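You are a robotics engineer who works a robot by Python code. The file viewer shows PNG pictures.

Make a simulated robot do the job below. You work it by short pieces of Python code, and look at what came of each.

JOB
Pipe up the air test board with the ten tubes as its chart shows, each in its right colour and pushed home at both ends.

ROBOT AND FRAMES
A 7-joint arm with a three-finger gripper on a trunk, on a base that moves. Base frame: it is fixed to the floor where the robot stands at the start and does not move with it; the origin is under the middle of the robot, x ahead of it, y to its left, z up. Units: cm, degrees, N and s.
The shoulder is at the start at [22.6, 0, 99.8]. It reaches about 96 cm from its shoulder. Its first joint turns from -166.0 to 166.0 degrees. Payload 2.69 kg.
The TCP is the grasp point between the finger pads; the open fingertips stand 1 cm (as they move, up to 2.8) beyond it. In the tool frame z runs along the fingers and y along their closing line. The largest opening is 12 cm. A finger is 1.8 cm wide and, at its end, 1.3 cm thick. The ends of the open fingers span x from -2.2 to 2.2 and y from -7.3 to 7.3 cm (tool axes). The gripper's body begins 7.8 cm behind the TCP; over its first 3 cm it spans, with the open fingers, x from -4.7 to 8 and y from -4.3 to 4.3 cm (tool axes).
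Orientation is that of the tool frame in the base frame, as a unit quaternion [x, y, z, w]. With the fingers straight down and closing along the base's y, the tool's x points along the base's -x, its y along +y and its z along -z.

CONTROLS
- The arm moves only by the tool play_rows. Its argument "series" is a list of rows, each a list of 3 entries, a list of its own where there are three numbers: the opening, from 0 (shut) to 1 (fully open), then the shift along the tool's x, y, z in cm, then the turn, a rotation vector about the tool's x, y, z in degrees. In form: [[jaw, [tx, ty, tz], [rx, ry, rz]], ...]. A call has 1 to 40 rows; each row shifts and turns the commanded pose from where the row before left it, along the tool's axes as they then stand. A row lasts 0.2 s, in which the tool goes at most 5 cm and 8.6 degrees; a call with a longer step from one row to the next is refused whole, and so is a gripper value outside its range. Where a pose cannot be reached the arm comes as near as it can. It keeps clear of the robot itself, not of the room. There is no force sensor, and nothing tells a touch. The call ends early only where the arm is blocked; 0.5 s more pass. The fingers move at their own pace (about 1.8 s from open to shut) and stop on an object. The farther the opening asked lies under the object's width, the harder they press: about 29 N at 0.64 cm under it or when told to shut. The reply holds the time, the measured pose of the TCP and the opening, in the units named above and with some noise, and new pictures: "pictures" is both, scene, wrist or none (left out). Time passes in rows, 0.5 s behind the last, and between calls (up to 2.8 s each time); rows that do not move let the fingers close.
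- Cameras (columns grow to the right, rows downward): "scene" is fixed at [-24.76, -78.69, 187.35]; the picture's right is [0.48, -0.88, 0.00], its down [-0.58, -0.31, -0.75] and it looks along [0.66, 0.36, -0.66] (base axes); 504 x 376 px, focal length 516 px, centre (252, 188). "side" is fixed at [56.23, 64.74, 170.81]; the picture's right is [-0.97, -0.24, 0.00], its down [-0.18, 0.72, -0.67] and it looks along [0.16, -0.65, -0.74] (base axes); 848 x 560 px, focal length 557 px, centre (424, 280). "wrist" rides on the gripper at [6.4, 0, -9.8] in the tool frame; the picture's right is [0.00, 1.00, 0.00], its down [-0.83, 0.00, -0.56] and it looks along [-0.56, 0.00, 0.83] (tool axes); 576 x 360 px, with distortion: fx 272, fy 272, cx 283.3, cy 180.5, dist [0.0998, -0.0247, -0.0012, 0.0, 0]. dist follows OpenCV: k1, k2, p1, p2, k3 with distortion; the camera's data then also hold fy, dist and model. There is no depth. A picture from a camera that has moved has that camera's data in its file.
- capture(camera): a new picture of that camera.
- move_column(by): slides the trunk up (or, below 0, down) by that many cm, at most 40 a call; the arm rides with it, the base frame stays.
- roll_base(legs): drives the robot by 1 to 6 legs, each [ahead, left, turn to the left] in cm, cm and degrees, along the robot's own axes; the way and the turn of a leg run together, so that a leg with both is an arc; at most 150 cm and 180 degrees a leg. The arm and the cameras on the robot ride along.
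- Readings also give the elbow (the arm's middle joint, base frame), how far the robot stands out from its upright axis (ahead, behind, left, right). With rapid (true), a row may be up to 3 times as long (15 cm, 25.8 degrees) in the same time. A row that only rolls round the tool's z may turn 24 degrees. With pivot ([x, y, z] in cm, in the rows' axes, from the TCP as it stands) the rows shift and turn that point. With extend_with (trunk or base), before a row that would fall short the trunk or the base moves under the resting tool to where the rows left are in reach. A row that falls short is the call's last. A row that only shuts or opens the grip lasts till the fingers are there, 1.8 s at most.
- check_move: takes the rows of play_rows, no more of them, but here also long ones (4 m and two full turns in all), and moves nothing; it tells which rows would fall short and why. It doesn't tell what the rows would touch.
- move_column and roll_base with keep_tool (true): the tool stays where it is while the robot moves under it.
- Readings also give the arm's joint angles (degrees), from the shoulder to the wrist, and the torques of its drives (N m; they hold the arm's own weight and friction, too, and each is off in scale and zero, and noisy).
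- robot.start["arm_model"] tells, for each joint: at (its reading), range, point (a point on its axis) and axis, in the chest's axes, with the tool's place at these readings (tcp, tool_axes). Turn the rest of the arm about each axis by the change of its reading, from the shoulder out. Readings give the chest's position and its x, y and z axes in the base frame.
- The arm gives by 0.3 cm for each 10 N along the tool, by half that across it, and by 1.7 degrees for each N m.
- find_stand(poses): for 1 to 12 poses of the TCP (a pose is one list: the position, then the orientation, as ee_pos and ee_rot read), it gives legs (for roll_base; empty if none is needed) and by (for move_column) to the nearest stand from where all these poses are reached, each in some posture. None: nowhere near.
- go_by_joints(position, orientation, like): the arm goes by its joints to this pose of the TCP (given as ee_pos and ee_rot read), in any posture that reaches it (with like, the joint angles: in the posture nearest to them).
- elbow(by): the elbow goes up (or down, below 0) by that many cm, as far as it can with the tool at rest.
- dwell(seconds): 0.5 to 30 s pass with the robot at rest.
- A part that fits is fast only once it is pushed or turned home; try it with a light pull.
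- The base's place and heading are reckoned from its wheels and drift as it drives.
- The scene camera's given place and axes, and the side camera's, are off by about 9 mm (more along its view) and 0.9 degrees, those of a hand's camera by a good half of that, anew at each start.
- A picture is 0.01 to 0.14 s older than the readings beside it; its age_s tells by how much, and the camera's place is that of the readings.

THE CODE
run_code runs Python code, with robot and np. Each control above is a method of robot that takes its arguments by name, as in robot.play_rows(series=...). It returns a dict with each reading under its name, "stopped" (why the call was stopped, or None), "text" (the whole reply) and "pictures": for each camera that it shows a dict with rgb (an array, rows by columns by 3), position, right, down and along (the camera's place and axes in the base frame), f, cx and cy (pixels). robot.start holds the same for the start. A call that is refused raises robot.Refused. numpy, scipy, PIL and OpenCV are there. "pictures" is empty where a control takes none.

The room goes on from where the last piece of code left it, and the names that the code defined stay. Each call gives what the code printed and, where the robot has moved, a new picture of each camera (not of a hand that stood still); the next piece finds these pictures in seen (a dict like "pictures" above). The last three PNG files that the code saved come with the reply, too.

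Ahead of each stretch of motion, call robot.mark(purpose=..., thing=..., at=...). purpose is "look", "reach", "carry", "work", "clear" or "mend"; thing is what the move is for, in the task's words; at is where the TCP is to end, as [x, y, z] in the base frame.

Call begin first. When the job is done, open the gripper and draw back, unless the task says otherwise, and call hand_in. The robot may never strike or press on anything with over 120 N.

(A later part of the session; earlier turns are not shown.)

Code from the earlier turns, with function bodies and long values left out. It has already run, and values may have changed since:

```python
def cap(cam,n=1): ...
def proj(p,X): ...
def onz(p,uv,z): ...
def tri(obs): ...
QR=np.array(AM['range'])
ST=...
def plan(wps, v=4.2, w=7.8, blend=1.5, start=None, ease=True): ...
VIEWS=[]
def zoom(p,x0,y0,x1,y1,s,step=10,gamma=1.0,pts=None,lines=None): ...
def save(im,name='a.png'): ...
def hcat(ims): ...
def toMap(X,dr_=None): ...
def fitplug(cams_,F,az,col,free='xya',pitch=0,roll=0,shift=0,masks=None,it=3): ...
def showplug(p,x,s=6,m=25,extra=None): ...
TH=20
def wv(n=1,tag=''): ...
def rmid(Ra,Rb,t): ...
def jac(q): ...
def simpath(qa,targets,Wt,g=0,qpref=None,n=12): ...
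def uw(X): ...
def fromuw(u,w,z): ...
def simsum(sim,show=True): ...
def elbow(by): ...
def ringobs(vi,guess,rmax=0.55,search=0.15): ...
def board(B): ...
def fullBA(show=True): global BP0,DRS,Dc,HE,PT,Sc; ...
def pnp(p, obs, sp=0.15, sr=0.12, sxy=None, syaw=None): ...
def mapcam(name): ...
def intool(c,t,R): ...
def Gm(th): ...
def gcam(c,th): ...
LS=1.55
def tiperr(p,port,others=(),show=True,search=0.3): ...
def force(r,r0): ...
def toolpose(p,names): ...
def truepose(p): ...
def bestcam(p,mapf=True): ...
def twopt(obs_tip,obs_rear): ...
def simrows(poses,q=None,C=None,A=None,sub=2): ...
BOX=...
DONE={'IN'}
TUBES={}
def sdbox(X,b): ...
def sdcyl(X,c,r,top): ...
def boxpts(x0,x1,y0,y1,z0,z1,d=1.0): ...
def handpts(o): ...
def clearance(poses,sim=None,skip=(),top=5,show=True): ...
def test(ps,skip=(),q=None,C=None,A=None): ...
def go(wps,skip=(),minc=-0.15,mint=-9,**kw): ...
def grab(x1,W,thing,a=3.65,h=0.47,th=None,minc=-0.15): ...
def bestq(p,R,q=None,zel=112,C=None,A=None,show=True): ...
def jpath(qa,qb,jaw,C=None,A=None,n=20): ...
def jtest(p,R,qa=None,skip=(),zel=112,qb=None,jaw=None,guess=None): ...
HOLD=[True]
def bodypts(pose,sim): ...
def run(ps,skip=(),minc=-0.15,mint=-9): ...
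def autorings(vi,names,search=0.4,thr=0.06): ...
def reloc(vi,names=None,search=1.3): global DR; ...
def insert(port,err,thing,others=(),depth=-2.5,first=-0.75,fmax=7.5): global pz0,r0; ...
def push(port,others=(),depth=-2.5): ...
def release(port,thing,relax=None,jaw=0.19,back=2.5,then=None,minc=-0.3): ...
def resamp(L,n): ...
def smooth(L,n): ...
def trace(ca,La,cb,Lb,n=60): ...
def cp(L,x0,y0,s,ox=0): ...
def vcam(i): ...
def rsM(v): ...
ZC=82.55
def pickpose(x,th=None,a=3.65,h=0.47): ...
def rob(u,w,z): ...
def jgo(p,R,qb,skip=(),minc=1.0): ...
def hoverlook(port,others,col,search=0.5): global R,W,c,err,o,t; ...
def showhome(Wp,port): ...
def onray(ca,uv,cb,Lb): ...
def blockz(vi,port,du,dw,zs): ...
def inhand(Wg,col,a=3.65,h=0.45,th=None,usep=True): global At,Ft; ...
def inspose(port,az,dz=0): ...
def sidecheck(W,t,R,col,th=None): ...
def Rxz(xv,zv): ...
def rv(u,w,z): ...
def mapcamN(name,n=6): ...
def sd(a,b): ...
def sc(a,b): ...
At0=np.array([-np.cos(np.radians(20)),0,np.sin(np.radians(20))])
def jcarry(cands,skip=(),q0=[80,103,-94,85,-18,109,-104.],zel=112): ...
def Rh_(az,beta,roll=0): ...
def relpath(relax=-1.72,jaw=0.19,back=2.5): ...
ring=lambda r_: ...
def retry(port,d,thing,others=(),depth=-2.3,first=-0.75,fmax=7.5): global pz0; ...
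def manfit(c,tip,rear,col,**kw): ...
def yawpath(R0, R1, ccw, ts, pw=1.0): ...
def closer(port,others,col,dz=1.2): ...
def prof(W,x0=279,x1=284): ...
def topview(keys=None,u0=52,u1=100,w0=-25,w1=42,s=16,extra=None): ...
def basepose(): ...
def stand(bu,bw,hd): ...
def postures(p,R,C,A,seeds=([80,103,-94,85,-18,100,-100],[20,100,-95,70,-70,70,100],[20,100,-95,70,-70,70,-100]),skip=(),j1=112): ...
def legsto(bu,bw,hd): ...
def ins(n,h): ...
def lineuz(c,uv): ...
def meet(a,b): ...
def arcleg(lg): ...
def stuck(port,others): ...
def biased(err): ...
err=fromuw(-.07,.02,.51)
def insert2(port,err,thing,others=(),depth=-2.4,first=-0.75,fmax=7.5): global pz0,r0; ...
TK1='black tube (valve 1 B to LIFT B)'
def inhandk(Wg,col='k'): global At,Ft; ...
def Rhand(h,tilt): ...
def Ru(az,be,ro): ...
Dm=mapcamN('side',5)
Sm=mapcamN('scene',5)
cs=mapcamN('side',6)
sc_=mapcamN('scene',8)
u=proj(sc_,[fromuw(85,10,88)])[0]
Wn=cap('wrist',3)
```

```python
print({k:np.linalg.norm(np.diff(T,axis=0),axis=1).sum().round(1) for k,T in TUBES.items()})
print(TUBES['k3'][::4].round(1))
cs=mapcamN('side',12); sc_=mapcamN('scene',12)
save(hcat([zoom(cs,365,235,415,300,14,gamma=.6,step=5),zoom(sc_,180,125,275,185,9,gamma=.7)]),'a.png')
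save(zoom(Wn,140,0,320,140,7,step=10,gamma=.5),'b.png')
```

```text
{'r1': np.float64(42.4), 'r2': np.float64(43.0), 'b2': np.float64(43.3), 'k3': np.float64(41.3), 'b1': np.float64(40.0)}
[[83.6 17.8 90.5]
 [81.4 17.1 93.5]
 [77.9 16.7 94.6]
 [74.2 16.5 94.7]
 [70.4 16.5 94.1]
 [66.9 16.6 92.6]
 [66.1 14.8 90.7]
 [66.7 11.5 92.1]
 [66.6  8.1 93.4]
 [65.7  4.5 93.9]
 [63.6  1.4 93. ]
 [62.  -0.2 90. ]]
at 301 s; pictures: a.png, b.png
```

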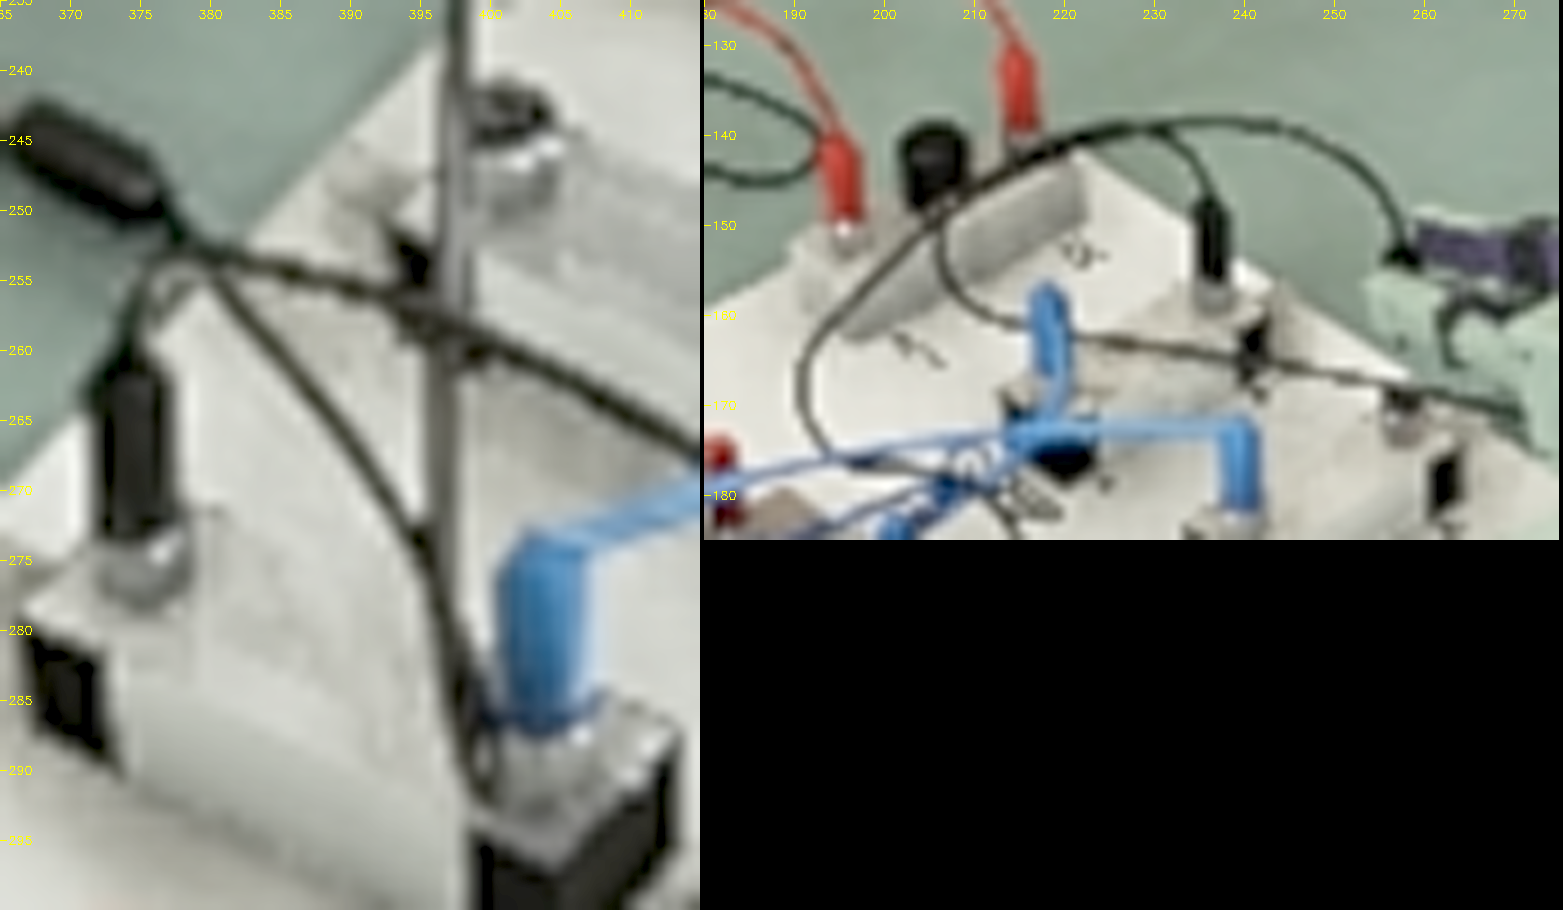

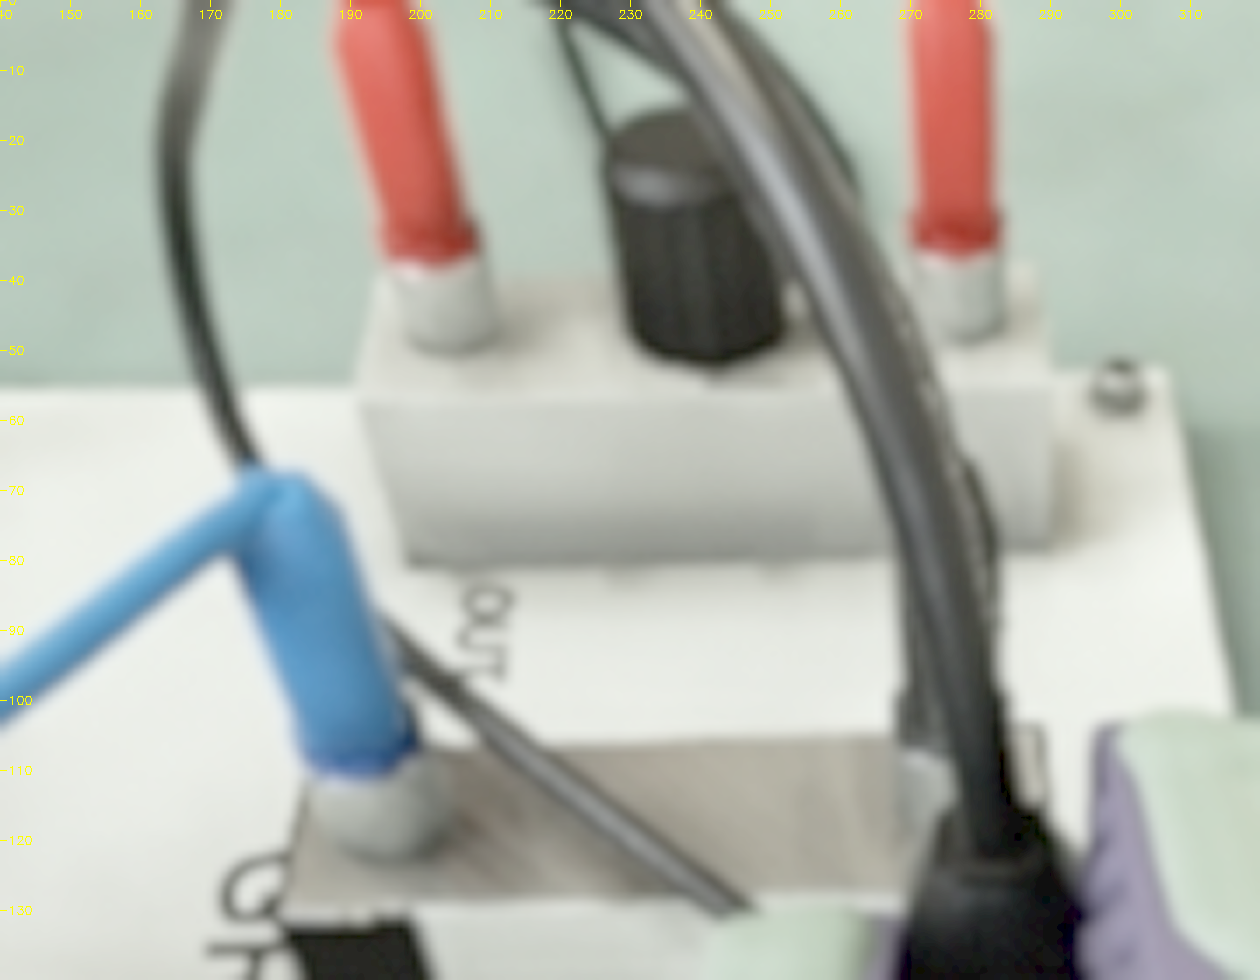

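```python
Ls=[(399,218),(398,225),(397.5,240),(397,258),(396.7,270),(397,280),(398.5,289)]
print('k1 upper')
for q in [(257,151),(252,143.3),(245,139.5),(237,138.5),(228,139),(220,141),(213,144),(208,148),(206,153),(208,158),(214,161)]:
    X,e=onray(sc_,q,cs,Ls); print(q,uw(X).round(1),round(e,2),proj(cs,X)[0].round(0))
print('k3')
Lk=[(374.3,261),(375,256),(378,253),(385,254),(397,258),(408,263),(420,270),(432,281),(440,289),(447,294)]
for q in [(236,147),(234,142),(229,139.5),(220,141),(213,144),(206,148.5),(199,155),(193,162),(191,168)]:
    X,e=onray(sc_,q,cs,Lk); print(q,uw(X).round(1),round(e,2),proj(cs,X)[0].round(0))
print('k1 lower')
Ll=[(376,249),(380,255),(388,264.5),(395,275),(398,285),(399,291)]
for q in [(222,162),(230,163),(240,164.5),(250,166.5),(260,168.5),(270,170.5)]:
    X,e=onray(sc_,q,cs,Ll); print(q,uw(X).round(1),round(e,2),proj(cs,X)[0].round(0))
cw=vcam(len(VIEWS)-1); X,e=tri([(cw,np.array([418.5,220.])),(cs,np.array([361,241.5]))]); print('tip',uw(X),e)
```

```text
k1 upper
(257, 151) [83.7  8.3 94.3] 0.02 [399. 220.]
(252, 143.3) [82.7  9.7 96.5] 2.48 [398. 217.]
(245, 139.5) [81.5 11.2 97.9] 0.62 [399. 218.]
(237, 138.5) [80.3 13.3 97.9] 0.02 [398. 226.]
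(228, 139) [78.8 15.7 97.2] 0.03 [398. 239.]
(220, 141) [77.5 17.9 95.9] 0.05 [397. 252.]
(213, 144) [76.3 19.9 94.3] 0.06 [397. 267.]
(208, 148) [75.4 21.3 92.5] 0.01 [397. 280.]
(206, 153) [74.8 21.8 90.7] 0.19 [399. 289.]
(208, 158) [75.2 21.  89.3] 3.04 [400. 290.]
(214, 161) [76.2 19.8 88. ] 0.49 [399. 289.]
k3
(236, 147) [83.5 17.8 90.7] 0.08 [374. 260.]
(234, 142) [82.7 17.8 92.9] 0.82 [376. 253.]
(229, 139.5) [81.4 18.4 94.3] 0.0 [380. 253.]
(220, 141) [78.1 18.7 95.2] 0.08 [392. 256.]
(213, 144) [75.4 18.7 95.4] 0.1 [404. 261.]
(206, 148.5) [72.7 18.7 95.1] 0.07 [416. 267.]
(199, 155) [70.1 18.7 94.1] 0.05 [428. 277.]
(193, 162) [67.8 18.8 92.6] 0.02 [438. 287.]
(191, 168) [66.5 18.4 91.3] 0.11 [445. 293.]
k1 lower
(222, 162) [77.8 18.  87.7] 0.01 [397. 281.]
(230, 163) [79.7 16.3 87.3] 0.01 [395. 274.]
(240, 164.5) [82.1 14.5 86.4] 0.03 [390. 267.]
(250, 166.5) [84.7 12.7 85.3] 0.01 [385. 261.]
(260, 168.5) [87.3 10.9 84.1] 0.02 [380. 256.]
(270, 170.5) [89.8  9.  83. ] 0.05 [376. 250.]
tip [94.74  8.16 82.41] [np.float64(1.0957560515301898), np.float64(0.3528802494531768)]
at 301 s; pictures: none, as the robot has not moved
```

```python
print(TH,At0,LS,ZC)
xk=manfit(cs,(361,241.5),(377,249.5),'k')
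pp,Rp=pickpose(xk)
DONE.add('LB'); HOLD[0]=False
b=clearance([(pp,Rp,.22)],top=8)
ps=plan([(ST['p']+rv(0,-4,2),ST['R'],.22),(pp+[0,0,9],rmid(ST['R'],Rp,.6)),(pp+[0,0,3],Rp),(pp,Rp)])
sim,a,b=test(ps)
DONE.discard('LB'); HOLD[0]=True
print(uw(toMap(pp)),uw(toMap(pp+Rp@[7.2,0,-10.9])))
save(showplug(cs,xk,12,12),'a.png')
```

```text
20 [-0.94  0.    0.34] 1.55 82.55
  fit [ 90.84 -21.95  82.55 -24.76   0.     0.  ] [93.08  8.32 82.55] 0.26 len 4.69
  clear(1 rows): table 0.1 tip@0; board 0.7 tip@0; LB 1.5 body@0; LA 2.1 cam@0; ~b1 2.6 cam@0; c2 2.8 tip@0; GB 4.3 body@0; ~k3 4.8 body@0
  sim: min elbow z 97.5, end elbow [ 43.79 -20.83 110.93], end q [  31.  102.  -95.  100.  -91.   67. -142.], margins [132.  21.  52.  47.  73.   4.  29.], reach err 0.00
  clear(19 rows): table 0.1 tip@18; board 0.7 tip@18; LB 1.5 body@18; LA 2.1 cam@18; ~b1 2.6 cam@18
[90.57  8.58 85.42] [80.14  9.69 93.2 ]
at 301 s; pictures: a.png
```

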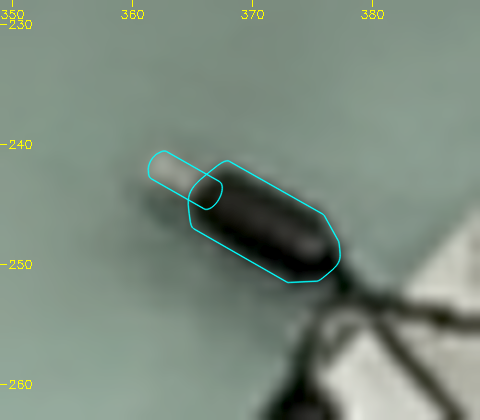

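```python
Wp=insert('LB',biased(err),TK1,depth=-2.4); showhome(Wp,'LB')
cs=mapcamN('side',6); save(zoom(cs,340,200,460,320,7,gamma=.8),'b.png')
```

```text
entered: F [ 0.93  2.18 -3.44] err [-0.09 -0.07  0.36] open 1.31
  pushed: F [  1.51   4.13 -20.4 ] err [-0.09 -0.22  1.24] open 1.31
  view 88 home LB cam-cmd [-0.22 -0.43  1.13] [ 0.69 -0.57  0.1 ]
at 303 s; pictures: scene, wrist, side, a.png, b.png
```

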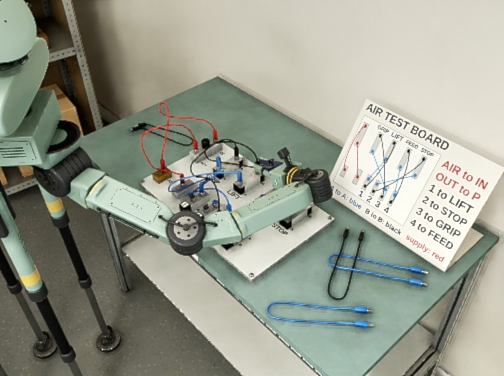

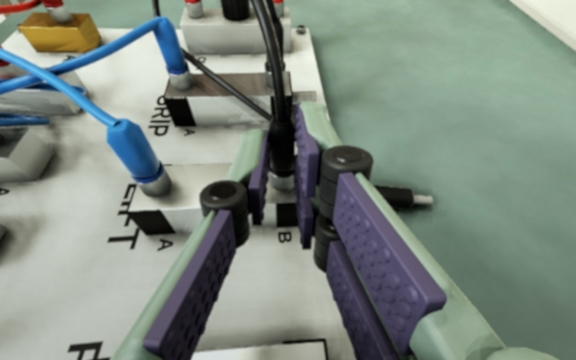

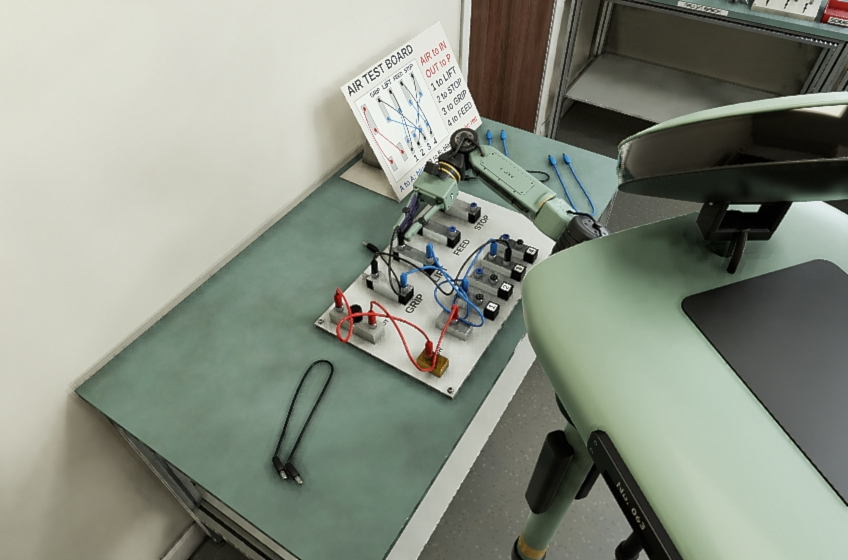

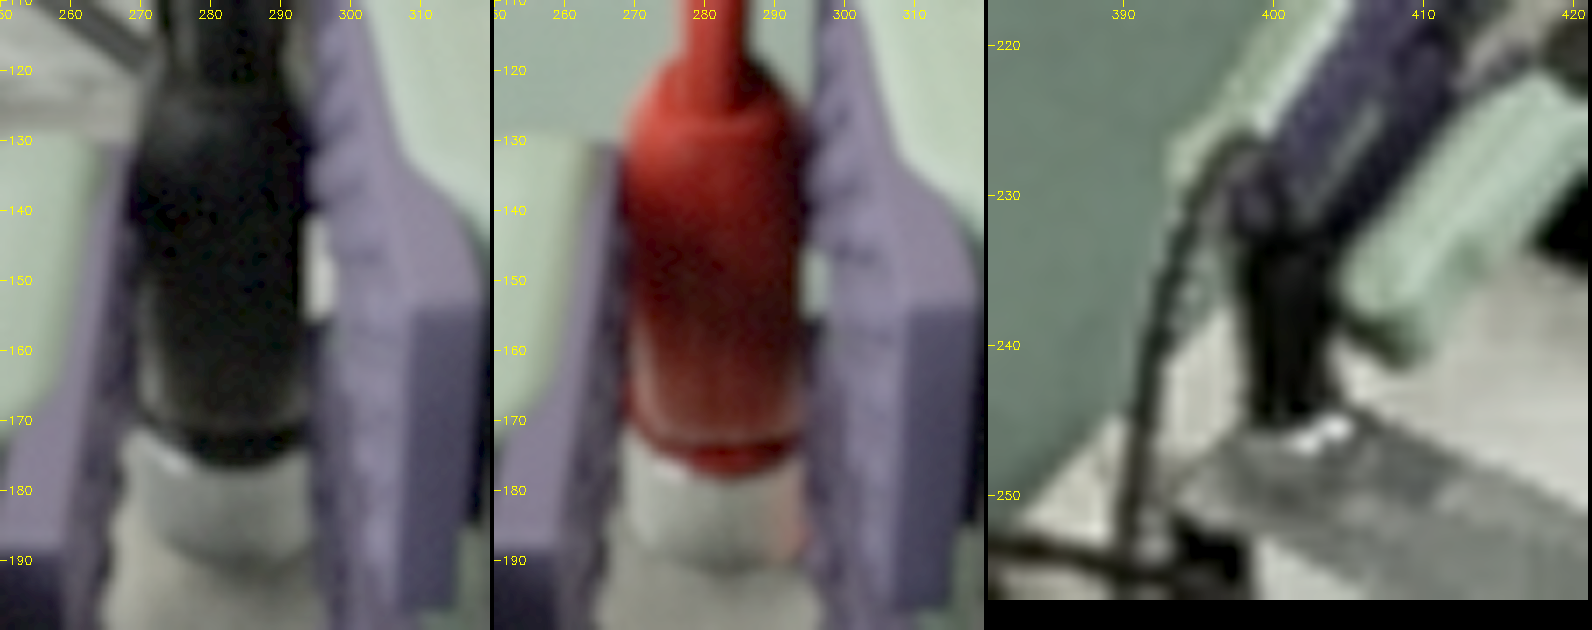

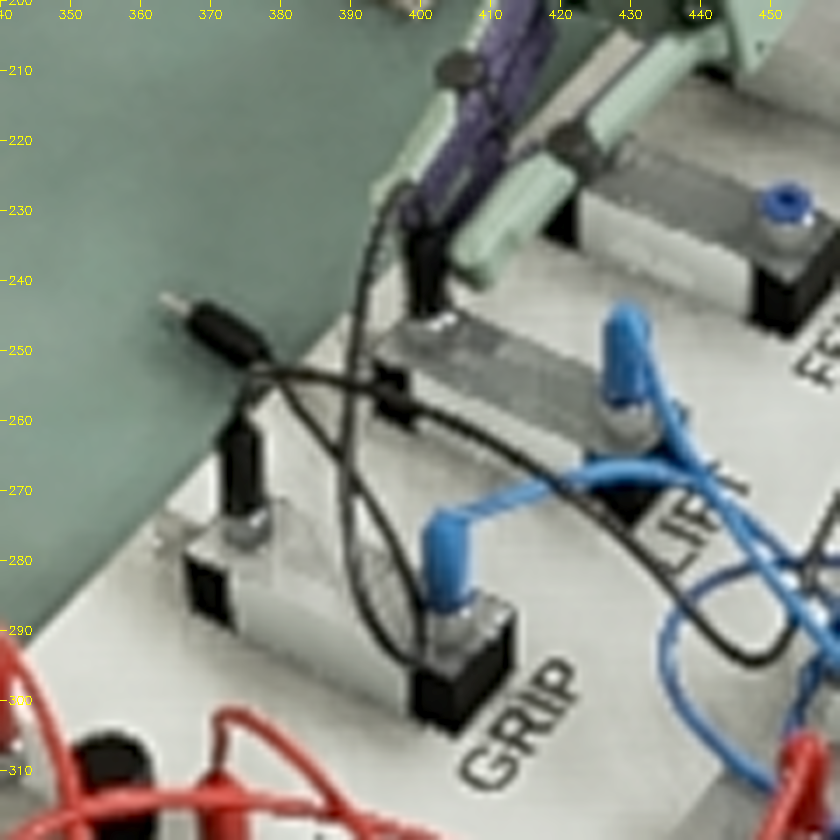

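```python
xk=manfit(cs,(362.5,241.8),(377.5,250.5),'k')
sc_=mapcamN('scene',8)
im1=showplug(cs,xk,12,12)
k1s=[(400,233),(399,228),(396,227),(393,234),(390.5,252),(389,270),(390,283),(394,291),(399,294.5),(400.5,290),(397,280),(390,267),(381,256),(377,251)]
u=proj(sc_,[fromuw(85,10,88)])[0]
save(hcat([im1,zoom(sc_,180,125,285,185,9,gamma=.7)]),'a.png')
pre,w0,bk=relpath()
DONE.add('LB'); HOLD[0]=False
for dy in (0,-8):
    xx=xk.copy(); xx[3]-=dy
    pp,Rp=pickpose(xx); print(dy,uw(toMap(pp+Rp@[7.2,0,-10.9])))
    ps=pre+plan([w0,(w0[0]+rv(3,-1,5),rmid(ST['R'],Rp,.35),.22),(pp+[0,0,9]+rv(1,-1,0),rmid(ST['R'],Rp,.85)),(pp+[0,0,3],Rp)],start=pre[-1],v=3.6,blend=1.0)
    sim,a,b=test(ps,skip=['LB']); clearance(ps[6:],sim[6:]); clearance([(pp,Rp,.22)])
DONE.discard('LB'); HOLD[0]=True
```

```text
fit [ 90.35 -21.66  82.55 -28.07   0.     0.  ] [92.53  8.44 82.55] 0.32 len 4.64
0 [79.68 10.56 93.2 ]
  sim: min elbow z 94.6, end elbow [ 43.54 -20.12 113.23], end q [  31.  105.  -93.  100.  -88.   69. -139.], margins [132.  17.  54.  46.  76.   5.  31.], reach err 0.00
  clear(20 rows): c2 0.6 tip@0; FB 1.8 box@1; board 2.1 tip@19; c3 2.2 box@0; FA 2.7 body@0
  clear(14 rows): board 2.1 tip@13; table 3.1 tip@13; c2 3.3 tip@13; LB 3.3 tip@0; ~k3 4.1 cam@13
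  clear(1 rows): table 0.1 tip@0; board 0.4 tip@0; LB 1.2 body@0; LA 2.2 cam@0; c2 2.4 knuckle@0
-8 [79.51  8.75 93.2 ]
  sim: min elbow z 94.6, end elbow [ 42.83 -20.27 112.86], end q [  32.  105.  -93.  100.  -86.   67. -149.], margins [132.  18.  54.  44.  78.   4.  22.], reach err 0.00
  clear(20 rows): c2 0.6 tip@0; FB 1.8 box@1; board 2.0 tip@19; c3 2.2 box@0; FA 2.7 body@0
  clear(14 rows): board 2.0 tip@13; c2 2.9 tip@13; table 3.1 tip@13; LB 3.4 tip@0; LA 4.0 cam@13
  clear(1 rows): table 0.1 tip@0; board 0.1 tip@0; LB 1.3 body@0; LA 1.4 cam@0; ~b1 1.9 cam@0
at 303 s; pictures: a.png
```

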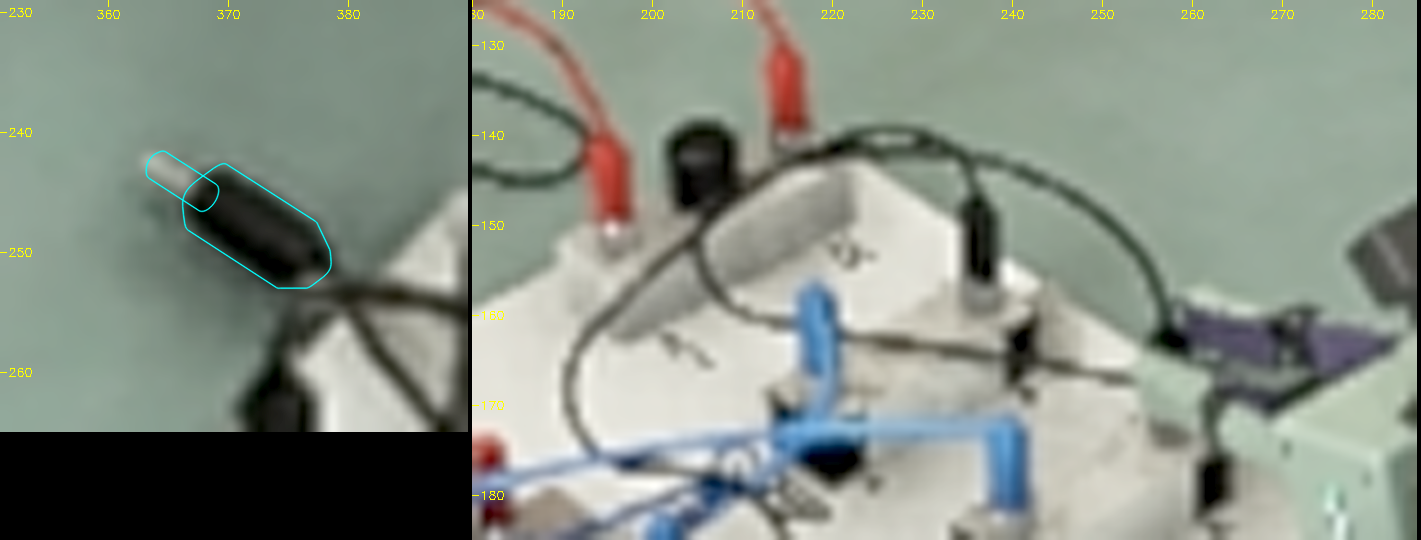

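```python
xx=xk.copy(); xx[3]+=1
pp,Rp=pickpose(xx)
R_=ST['R']
r=release('LB',TK1,relax=-1.72,then=[(w0[0]+rv(3,-1,5),rmid(R_,Rp,.35),.22),(pp+[0,0,9]+rv(1.5,-1.5,0),rmid(R_,Rp,.85)),(pp+[0,0,3.2]+rv(.5,0,0),Rp)])
Wh=wv(1,'over k1 second')
x1,e,E=fitplug([bestcam(Wh)],xk[:3],xk[3],'k',shift=14); print(x1,uw(x1[:3]),e)
cb=bestcam(Wh)
edge=proj(cb,[fromuw(88.5,w_,83.1) for w_ in np.linspace(-5,22,30)])
save(hcat([showplug(cb,x1,6,25),zoom(Wh,100,60,480,360,2.5,step=20,gamma=.7,lines=[(edge,(255,0,0))])]),'a.png')
```

```text
relax to -1.72
  sim: min elbow z 94.6, end elbow [ 43.89 -20.07 113.27], end q [  31.  105.  -93.   99.  -88.   69. -141.], margins [132.  17.  54.  45.  76.   5.  29.], reach err 0.00
  clear(20 rows): c2 0.6 tip@0; FB 1.8 box@1; c3 2.2 box@0; board 2.4 tip@19; FA 2.7 body@0
t 308.1 pos [ 86.91 -22.11  88.81] err [-0.12  0.09  0.19] rot err [ 0.06 -0.09 -0.05] open 2.57 stopped None
  q [30.9, 97.8, -86.4, 99.8, -94.1, 76.6, -140.5] elbow [43.78, -21.33, 108.61] chest z 103.77
  view 89 over k1 second cam-cmd [-0.08 -0.03  0.22] [ 0.16  0.05 -0.01]
[ 90.51 -21.75  82.55 -26.1    0.     0.  ] [92.71  8.41 82.55] 1.1031567127522013
at 308 s; pictures: scene, wrist, side, a.png
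```

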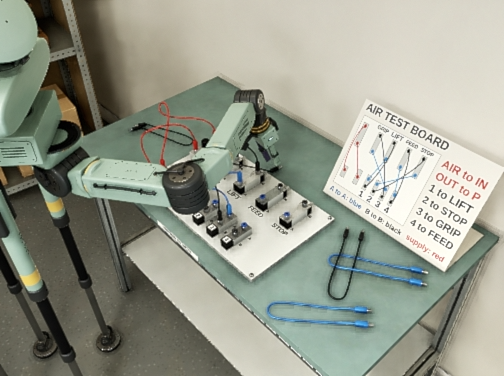

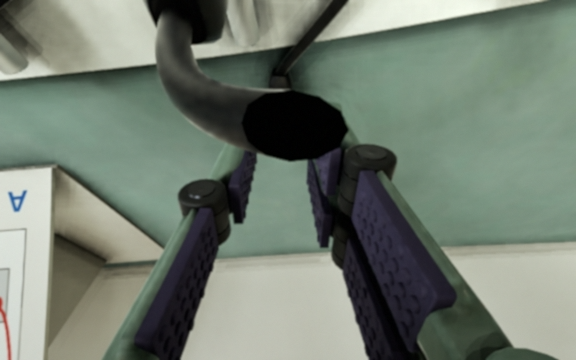

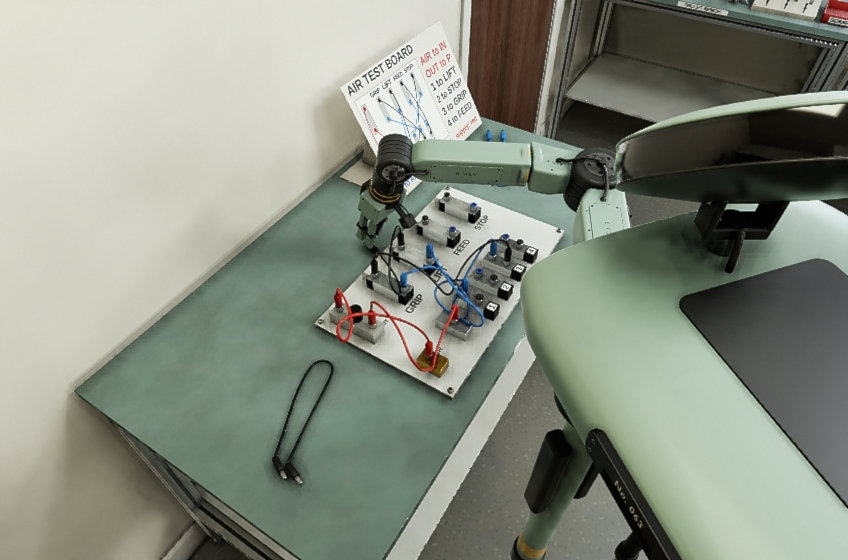

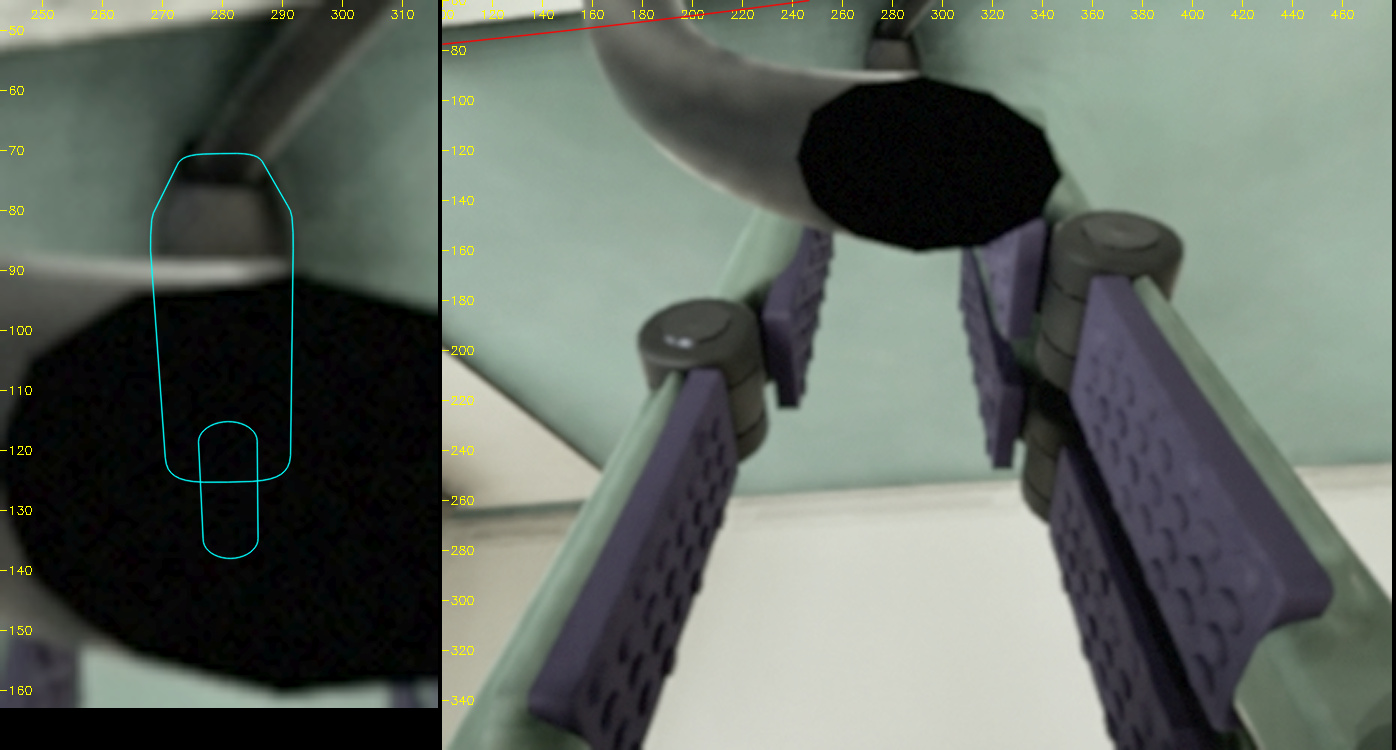

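```python
cs=mapcamN('side',8)
x2,e,E=fitplug([cs],xk[:3],xk[3],'k'); print(x2,uw(x2[:3]),e)
save(hcat([showplug(cs,xk,12,14),zoom(cs,350,195,440,300,8,gamma=.8)]),'a.png')
```

```text
[ 90.9  -21.84  82.55 -27.62   0.     0.  ] [93.11  8.44 82.55] 0.6574917804399742
at 308 s; pictures: a.png
```

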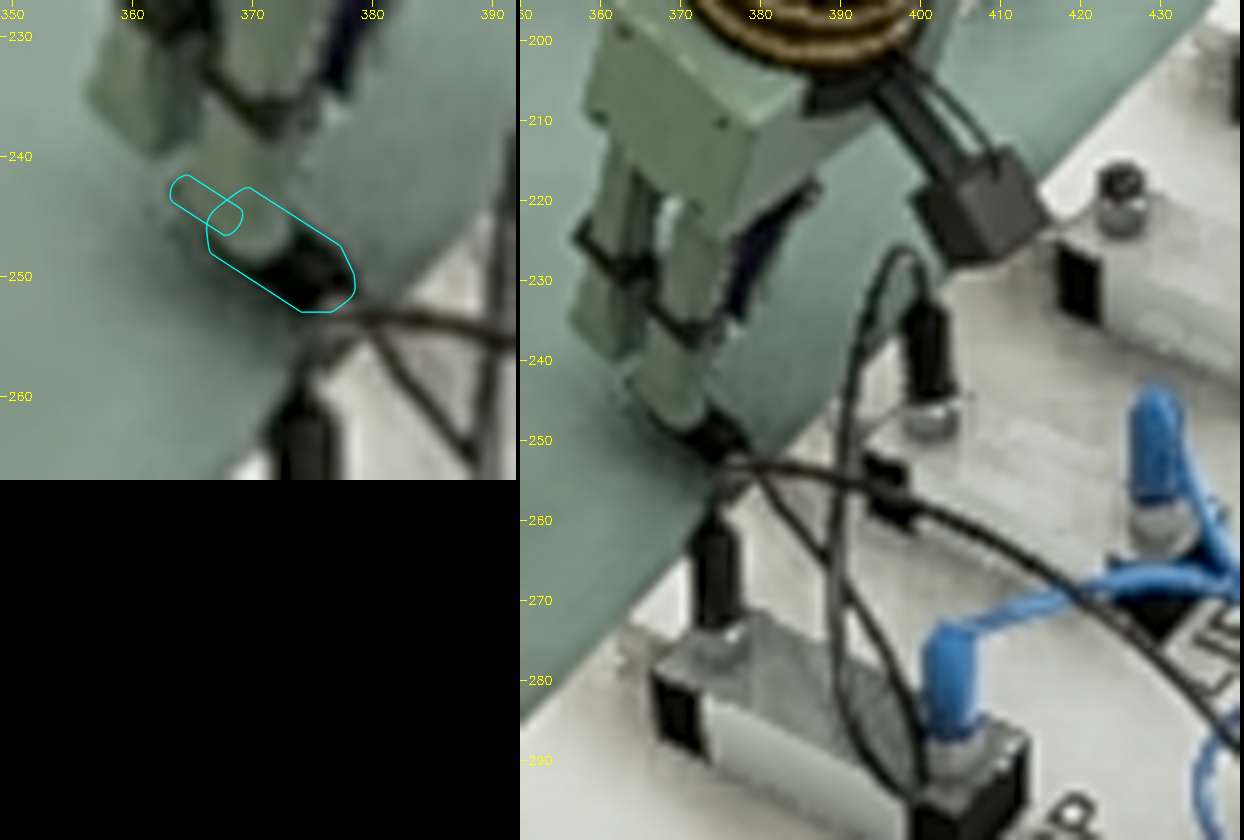

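```python
x1=np.r_[fromuw(92.64,8.42,82.55),-27.5,0,0]
r=grab(x1,Wh,TK1,minc=-.35)
Wg=wv(1,'gripped k1 second')
try: im=inhandk(Wg)
except Exception as e: print(e); im=zoom(Wg,240,90,330,220,6)
HOLD[0]=True
cs=mapcamN('side',4)
save(hcat([im,zoom(cs,350,195,440,300,7,gamma=.8)]),'a.png')
```

```text
sim: min elbow z 107.3, end elbow [ 43.67 -21.35 107.3 ], end q [  31.   96.  -89.  101.  -98.   74. -139.], margins [133.  27.  58.  46.  66.  39.  32.], reach err 0.00
  clear(6 rows): table -0.1 tip@3; board 0.3 tip@5; LB 1.1 body@5; LA 2.1 cam@3; c2 2.4 tip@5
t 310.2 pos [ 86.75 -22.04  85.43] err [-0.02  0.06  0.22] rot err [ 0.19  0.1  -0.15] open 1.32 stopped None
  q [31.3, 95.7, -89.4, 101.1, -97.2, 74.2, -138.7] elbow [43.52, -21.09, 107.54] chest z 103.77
  view 90 gripped k1 second cam-cmd [-0.18 -0.03  0.31] [ 0.29 -0.07 -0.13]
  in hand [-1.29 -0.02  3.54] 1.19 pitch free [-1.36 -0.    3.57] [1.03 3.24] 1.29
  Ft [-1.36 -0.04  3.61]
at 310 s; pictures: scene, wrist, side, a.png
```

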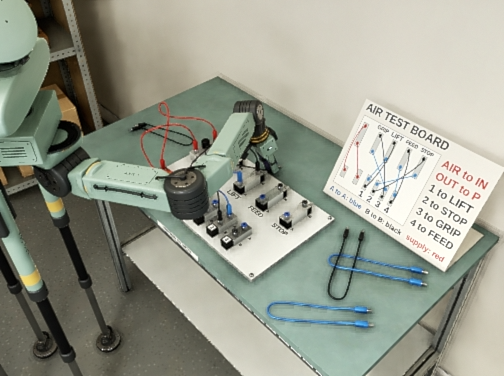

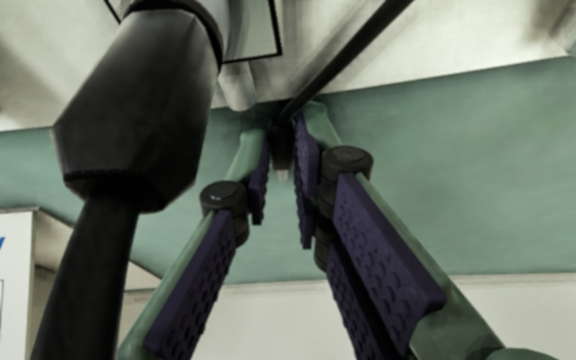

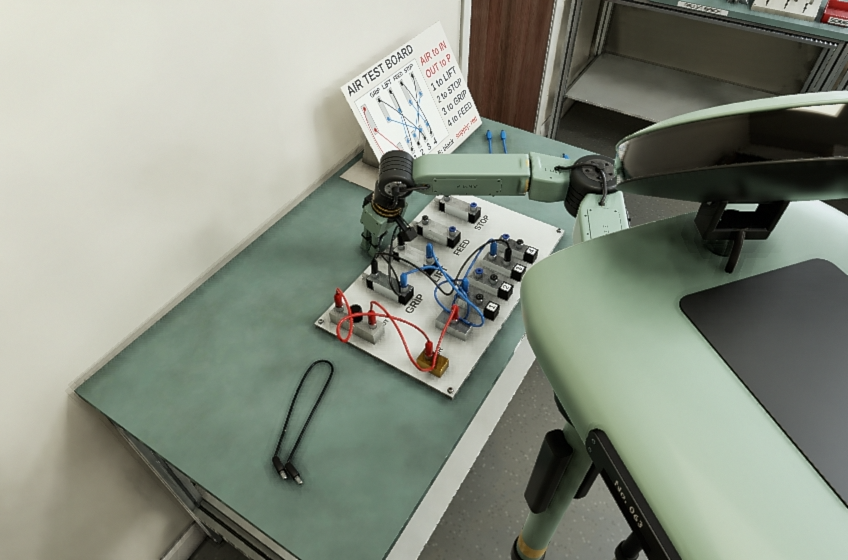

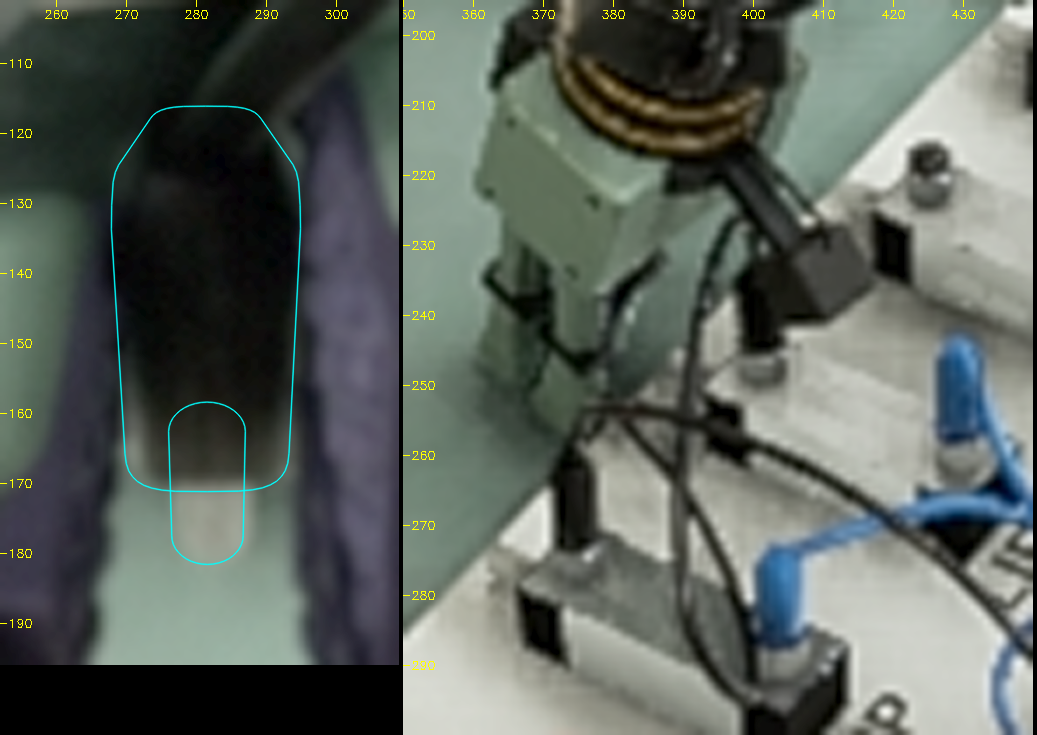

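```python
R0=ST['R']; p0=ST['p']
for az in (24,30,36):
    pe,Re=inspose('1B',az,2.2)
    Rs=yawpath(R0,Re,False,[.2,.5,.85])
    wps=[(p0+[0,0,3]+rv(.5,0,0),R0),(p0+[0,0,10]+rv(1.5,-.5,0),R0),(rob(90,-1,106),Rs[0]),(rob(81,-6,115),Rs[1]),(rob(64,4,111),Rs[2]),(pe+[0,0,10]+rv(-2,0,0),Re),(pe+[0,0,3]+rv(-.7,0,0),Re),(pe,Re)]
    ps=plan(wps); print(az); sim,a,b=test(ps,skip=['1B']); clearance(ps[8:],sim[8:],skip=['1B'],top=8)
    pi_,_=inspose('1B',az,-1.6); clearance([(pi_,Re,.11),(pi_,Re,.19)],skip=['1B'],top=6)
print([ (uw(toMap(s[1])).round(0).tolist()) for s in sim[::4]] if len(sim[0])>1 else sim[0])
```

```text
24
  sim: min elbow z 103.2, end elbow [  7.44  -0.02 103.23], end q [102.  90. -94. 136. -27.  50. -76.], margins [59.  0.  0. 11. 68.  0. 29.], reach err 17.86
  clear(27 rows): board 1.2 tip@0; ~b2 1.4 plug@26; table 1.6 plug@0; 1A 2.3 plug@26; ~b1 2.8 plug@26
  clear(19 rows): ~b2 1.4 plug@18; 1A 2.3 plug@18; ~b1 2.8 plug@18; ~k3 3.3 tip@18; coil1 3.4 plug@18; v1 3.8 plug@18; 2B 4.4 tip@18; coil2 5.1 tip@18
  clear(2 rows): v1 -0.0 plug@1; ~b2 0.2 plug@1; coil1 0.9 tip@0; 2B 1.3 knuckle@1; 1A 1.4 tip@1; coil2 1.5 tip@1
30
  sim: min elbow z 103.8, end elbow [  8.6   -2.42 103.8 ], end q [ 98.  90. -95. 132. -24.  55. -80.], margins [63.  0.  0. 15. 68.  0. 27.], reach err 19.07
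  clear(26 rows): board 1.2 tip@0; ~b2 1.4 plug@25; table 1.6 plug@0; 1A 2.3 plug@25; ~b1 2.8 plug@25
  clear(18 rows): ~b2 1.4 plug@17; 1A 2.3 plug@17; ~b1 2.8 plug@17; ~k3 3.2 tip@17; coil1 3.4 plug@17; v1 3.8 plug@17; 2B 4.4 tip@17; 3B 4.7 body@17
  clear(2 rows): v1 -0.0 plug@1; ~b2 0.2 plug@1; coil1 1.0 tip@0; 2B 1.0 knuckle@1; 1A 1.1 tip@1; coil2 1.5 tip@0
36
  sim: min elbow z 104.5, end elbow [  9.96  -4.77 104.46], end q [ 94.  92. -95. 128. -22.  61. -84.], margins [67.  0.  0. 19. 68.  0. 22.], reach err 21.17
  clear(26 rows): board 1.2 tip@0; ~b2 1.4 plug@25; table 1.6 plug@0; 1A 2.2 tip@25; ~b1 2.8 tip@25
  clear(18 rows): ~b2 1.4 plug@17; 1A 2.2 tip@17; ~b1 2.8 tip@17; ~k3 3.0 tip@17; coil1 3.4 plug@17; v1 3.8 plug@17; 3B 3.9 body@17; 2B 4.4 tip@17
  clear(2 rows): v1 -0.0 plug@1; ~b2 0.2 plug@1; 2B 0.7 knuckle@1; 1A 0.9 tip@1; coil1 1.2 plug@1; coil2 1.5 knuckle@0
Traceback (most recent call last):
  File "code193", line 8, in <module>
    print([ (uw(toMap(s[1])).round(0).tolist()) for s in sim[::4]] if len(sim[0])>1 else sim[0])
                ~~~~~^^^^^^
  File "code19", line 9, in toMap
    d=DR if dr_ is None else dr_; c=np.array([70,0,0.]); return rodr(ez,np.radians(d[2]))@(np.array(X)-c)+c+[d[0],d[1],0]
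                                                                ~~~~~~~~~~~~~~~~~~~~~~~~~^^~~~~~~~~~~~~~~
ValueError: matmul: Input operand 1 has a mismatch in its core dimension 0, with gufunc signature (n?,k),(k,m?)->(n?,m?) (size 7 is different from 3)
at 310 s; pictures: none, as the robot has not moved
```

```python
print(QR.T)
for i,(s,p) in enumerate(zip(sim,ps)): print(i,uw(toMap(p[0])).round(0),s[0].round(0),[np.round(x,1) for x in s[1:]])
```

```text
[[-164.  -66. -147.    2. -164. -115. -172.]
 [ 164.  124.  147.  147.  164.  115.  172.]]
0 [91.  9. 87.] [  31.   97.  -88.  100.  -96.   75. -139.] [array([[ 40.6,  14.5, 113.8],
       [ 40.6,  14.5, 103.8],
       [ 40.5,   3.8, 105.1],
       [ 43.9, -21.2, 108.2],
       [ 55.9, -22.6, 108.8],
       [ 80. , -18.3, 109.1],
       [ 82.1, -19.5, 102.6]]), np.float64(0.0)]
1 [91.  9. 91.] [  30.  100.  -85.   98.  -92.   78. -141.] [array([[ 40.6,  14.5, 113.8],
       [ 40.6,  14.5, 103.8],
       [ 40.7,   3.9, 105.6],
       [ 44.5, -20.9, 110.1],
       [ 56.4, -22.5, 111.5],
       [ 80.5, -18.7, 113.1],
       [ 82.6, -19.8, 106.6]]), np.float64(0.0)]
2 [92.  8. 95.] [  29.  102.  -82.   94.  -89.   81. -143.] [array([[ 40.6,  14.5, 113.8],
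       [ 40.6,  14.5, 103.8],
       [ 40.9,   4. , 106.1],
       [ 45.1, -20.4, 111.9],
       [ 56.8, -22.4, 114.1],
       [ 80.9, -19.4, 117.1],
       [ 83. , -20.6, 110.5]]), np.float64(0.0)]
3 [91.  6. 98.] [  27.  105.  -81.   87.  -84.   87. -143.] [array([[ 40.6,  14.5, 113.8],
       [ 40.6,  14.5, 103.8],
       [ 41.2,   4.1, 106.6],
       [ 46. , -19.9, 113.6],
       [ 57.3, -22.8, 116.4],
       [ 81.4, -21.7, 120.5],
       [ 83. , -22.7, 113.8]]), np.float64(0.0)]
4 [ 91.   4. 101.] [  25.  107.  -80.   78.  -81.   93. -143.] [array([[ 40.6,  14.5, 113.8],
       [ 40.6,  14.5, 103.8],
       [ 41.5,   4.2, 107. ],
       [ 47.2, -19.2, 115.1],
       [ 58.1, -23.2, 118.5],
       [ 81.9, -24.5, 123.7],
       [ 83. , -25.3, 116.9]]), np.float64(0.0)]
5 [ 90.   1. 103.] [  22.  109.  -80.   68.  -78.  100. -144.] [array([[ 40.6,  14.5, 113.8],
       [ 40.6,  14.5, 103.8],
       [ 42.1,   4.4, 107.4],
       [ 49. , -18.4, 116.3],
       [ 59.1, -23.6, 120.2],
       [ 82.4, -27.6, 126.8],
       [ 83. , -28.1, 119.9]]), np.float64(0.0)]
6 [ 90.  -1. 106.] [  18.  112.  -82.   57.  -76.  107. -145.] [array([[ 40.6,  14.5, 113.8],
       [ 40.6,  14.5, 103.8],
       [ 42.7,   4.7, 107.7],
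       [ 51. , -17.3, 117.5],
       [ 60.2, -23.7, 121.9],
       [ 82.5, -30.5, 129.5],
       [ 82.6, -30.7, 122.5]]), np.float64(0.0)]
7 [ 88.  -2. 108.] [  17.  113.  -83.   50.  -73.  111. -143.] [array([[ 40.6,  14.5, 113.8],
       [ 40.6,  14.5, 103.8],
       [ 42.9,   4.9, 108. ],
       [ 51.8, -16.7, 118.3],
       [ 60.2, -23.9, 122.9],
       [ 81.5, -32.8, 131.2],
       [ 81.5, -32.4, 124.2]]), np.float64(0.0)]
8 [ 87.  -3. 109.] [  16.  115.  -87.   43.  -68.  115. -142.] [array([[ 40.6,  14.5, 113.8],
       [ 40.6,  14.5, 103.8],
       [ 43.1,   5.1, 108.4],
       [ 52.4, -16. , 119.3],
       [ 60. , -23.9, 124.1],
       [ 80.2, -34.9, 132.5],
       [ 80. , -34. , 125.6]]), np.float64(0.0)]
9 [ 85.  -4. 111.] [  12.  122. -109.   35.  -47.  115. -144.] [array([[ 40.6,  14.5, 113.8],
       [ 40.6,  14.5, 103.8],
       [ 43.4,   5.8, 109.5],
       [ 53.5, -14. , 121.9],
       [ 60. , -22.7, 127. ],
       [ 78.7, -37.1, 133.7],
       [ 78.4, -35.6, 126.9]]), np.float64(0.0)]
10 [ 84.  -4. 112.] [   4.  124. -147.   23.  -17.  115. -150.] [array([[ 40.6,  14.5, 113.8],
       [ 40.6,  14.5, 103.8],
       [ 44.6,   6.5, 109.8],
       [ 56.5, -12.7, 121.4],
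       [ 62. , -21.8, 127.2],
       [ 77.2, -40.1, 133. ],
       [ 77.2, -38.2, 126.3]]), np.float64(4.1)]
11 [ 82.  -5. 114.] [   7.  124. -147.   33.   10.  115. -148.] [array([[ 40.6,  14.5, 113.8],
       [ 40.6,  14.5, 103.8],
       [ 44.2,   6.3, 109.8],
       [ 55.1, -13.5, 121.4],
       [ 61.2, -23. , 125.6],
       [ 77.3, -41.3, 127.8],
       [ 78.5, -37. , 122.4]]), np.float64(21.2)]
12 [ 80.  -6. 115.] [  10.  124. -147.   27.   -5.  115. -136.] [array([[ 40.6,  14.5, 113.8],
       [ 40.6,  14.5, 103.8],
       [ 43.7,   6.1, 109.8],
       [ 53.3, -14.4, 121.4],
       [ 58.1, -24.1, 126.6],
       [ 71.8, -43.9, 131.1],
       [ 72.8, -41. , 124.8]]), np.float64(9.4)]
13 [ 78.  -4. 114.] [  26.  124. -127.   40.  -10.  115. -127.] [array([[ 40.6,  14.5, 113.8],
       [ 40.6,  14.5, 103.8],
       [ 41.3,   5.6, 109.8],
       [ 45.8, -16.2, 122.1],
       [ 50.5, -26.7, 125.9],
       [ 64.6, -46.5, 128.5],
       [ 66. , -42.6, 122.8]]), np.float64(9.8)]
14 [ 75.  -3. 114.] [  35.  124. -103.   54.  -20.  115. -111.] [array([[ 40.6,  14.5, 113.8],
       [ 40.6,  14.5, 103.8],
       [ 39.8,   5.6, 109.8],
       [ 41.4, -16. , 123.2],
       [ 47.6, -25.5, 127.3],
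       [ 65.4, -41.7, 131.7],
       [ 66.4, -37.6, 126.1]]), np.float64(1.4)]
15 [ 73.  -1. 113.] [  46.  123.  -95.   65.  -17.  109. -102.] [array([[ 40.6,  14.5, 113.8],
       [ 40.6,  14.5, 103.8],
       [ 38.2,   5.8, 109.7],
       [ 36.1, -15.6, 123.2],
       [ 42.9, -24.8, 127. ],
       [ 61.8, -39.8, 131.1],
       [ 63.3, -35.6, 125.7]]), np.float64(0.0)]
16 [ 70.   0. 112.] [ 55. 121. -89.  76. -15. 103. -95.] [array([[ 40.6,  14.5, 113.8],
       [ 40.6,  14.5, 103.8],
       [ 36.8,   6. , 109.3],
       [ 31.1, -15.1, 122.3],
       [ 38.4, -24.1, 125.6],
       [ 58. , -38.3, 129.2],
       [ 60.1, -33.9, 124.2]]), np.float64(0.0)]
17 [ 68.   2. 112.] [ 63. 117. -83.  85. -13.  98. -88.] [array([[ 40.6,  14.5, 113.8],
       [ 40.6,  14.5, 103.8],
       [ 35.4,   6.4, 108.7],
       [ 26.5, -14.3, 120.5],
       [ 34. , -23.1, 123.7],
       [ 54.2, -36.5, 127.2],
       [ 56.9, -31.9, 122.6]]), np.float64(0.0)]
18 [ 65.   3. 111.] [ 71. 113. -79.  94. -12.  92. -82.] [array([[ 40.6,  14.5, 113.8],
       [ 40.6,  14.5, 103.8],
       [ 34.2,   6.9, 108. ],
       [ 22.1, -12.9, 118.4],
       [ 29.8, -21.6, 121.5],
       [ 50.4, -34.4, 125.1],
       [ 53.7, -29.8, 121. ]]), np.float64(0.0)]
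19 [ 63.   5. 110.] [ 78. 108. -77. 104. -11.  85. -78.] [array([[ 40.6,  14.5, 113.8],
       [ 40.6,  14.5, 103.8],
       [ 33. ,   7.6, 107.2],
       [ 17.8, -10.8, 115.9],
       [ 25.8, -19.4, 118.7],
       [ 46.7, -31.6, 121.9],
       [ 50.7, -27.1, 118.3]]), np.float64(0.0)]
20 [ 61.   7. 107.] [ 86. 104. -77. 114. -11.  77. -77.] [array([[ 40.6,  14.5, 113.8],
       [ 40.6,  14.5, 103.8],
       [ 31.9,   8.6, 106.3],
       [ 13.8,  -8. , 113. ],
       [ 22.1, -16.4, 115.2],
       [ 43.4, -28.2, 117.6],
       [ 47.9, -24. , 114.5]]), np.float64(0.0)]
21 [ 59.   9. 104.] [ 94.  99. -79. 124. -12.  69. -77.] [array([[ 40.6,  14.5, 113.8],
       [ 40.6,  14.5, 103.8],
       [ 31. ,   9.7, 105.5],
       [ 10.4,  -4.4, 110.2],
       [ 18.8, -12.9, 111.7],
       [ 40.3, -24.6, 113.3],
       [ 45.4, -20.7, 110.6]]), np.float64(0.0)]
22 [ 59.  10. 101.] [ 97.  96. -84. 128. -14.  65. -79.] [array([[ 40.6,  14.5, 113.8],
       [ 40.6,  14.5, 103.8],
       [ 30.7,  10.2, 104.9],
       [  9.2,  -3. , 107.9],
       [ 17.7, -11.5, 108.7],
       [ 39.3, -23. , 109.1],
       [ 44.7, -19.2, 106.7]]), np.float64(0.0)]
23 [59. 10. 97.] [ 96.  94. -90. 128. -18.  63. -82.] [array([[ 40.6,  14.5, 113.8],
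       [ 40.6,  14.5, 103.8],
       [ 30.8,  10. , 104.5],
       [  9.5,  -3.8, 106.2],
       [ 18.2, -12.1, 106. ],
       [ 40. , -23.2, 105.1],
       [ 45.4, -19.4, 102.7]]), np.float64(0.0)]
24 [60. 10. 94.] [ 95.  92. -93. 128. -21.  61. -83.] [array([[ 40.6,  14.5, 113.8],
       [ 40.6,  14.5, 103.8],
       [ 30.9,   9.8, 104.2],
       [  9.8,  -4.5, 105. ],
       [ 18.6, -12.7, 104.2],
       [ 40.5, -23.4, 102.5],
       [ 45.9, -19.6, 100.1]]), np.float64(0.0)]
25 [60. 10. 93.] [ 94.  92. -95. 128. -22.  61. -84.] [array([[ 40.6,  14.5, 113.8],
       [ 40.6,  14.5, 103.8],
       [ 30.9,   9.7, 104.1],
       [ 10. ,  -4.8, 104.5],
       [ 18.8, -12.9, 103.4],
       [ 40.8, -23.5, 101.3],
       [ 46.2, -19.7,  98.9]]), np.float64(0.0)]
at 310 s; pictures: none, as the robot has not moved
```

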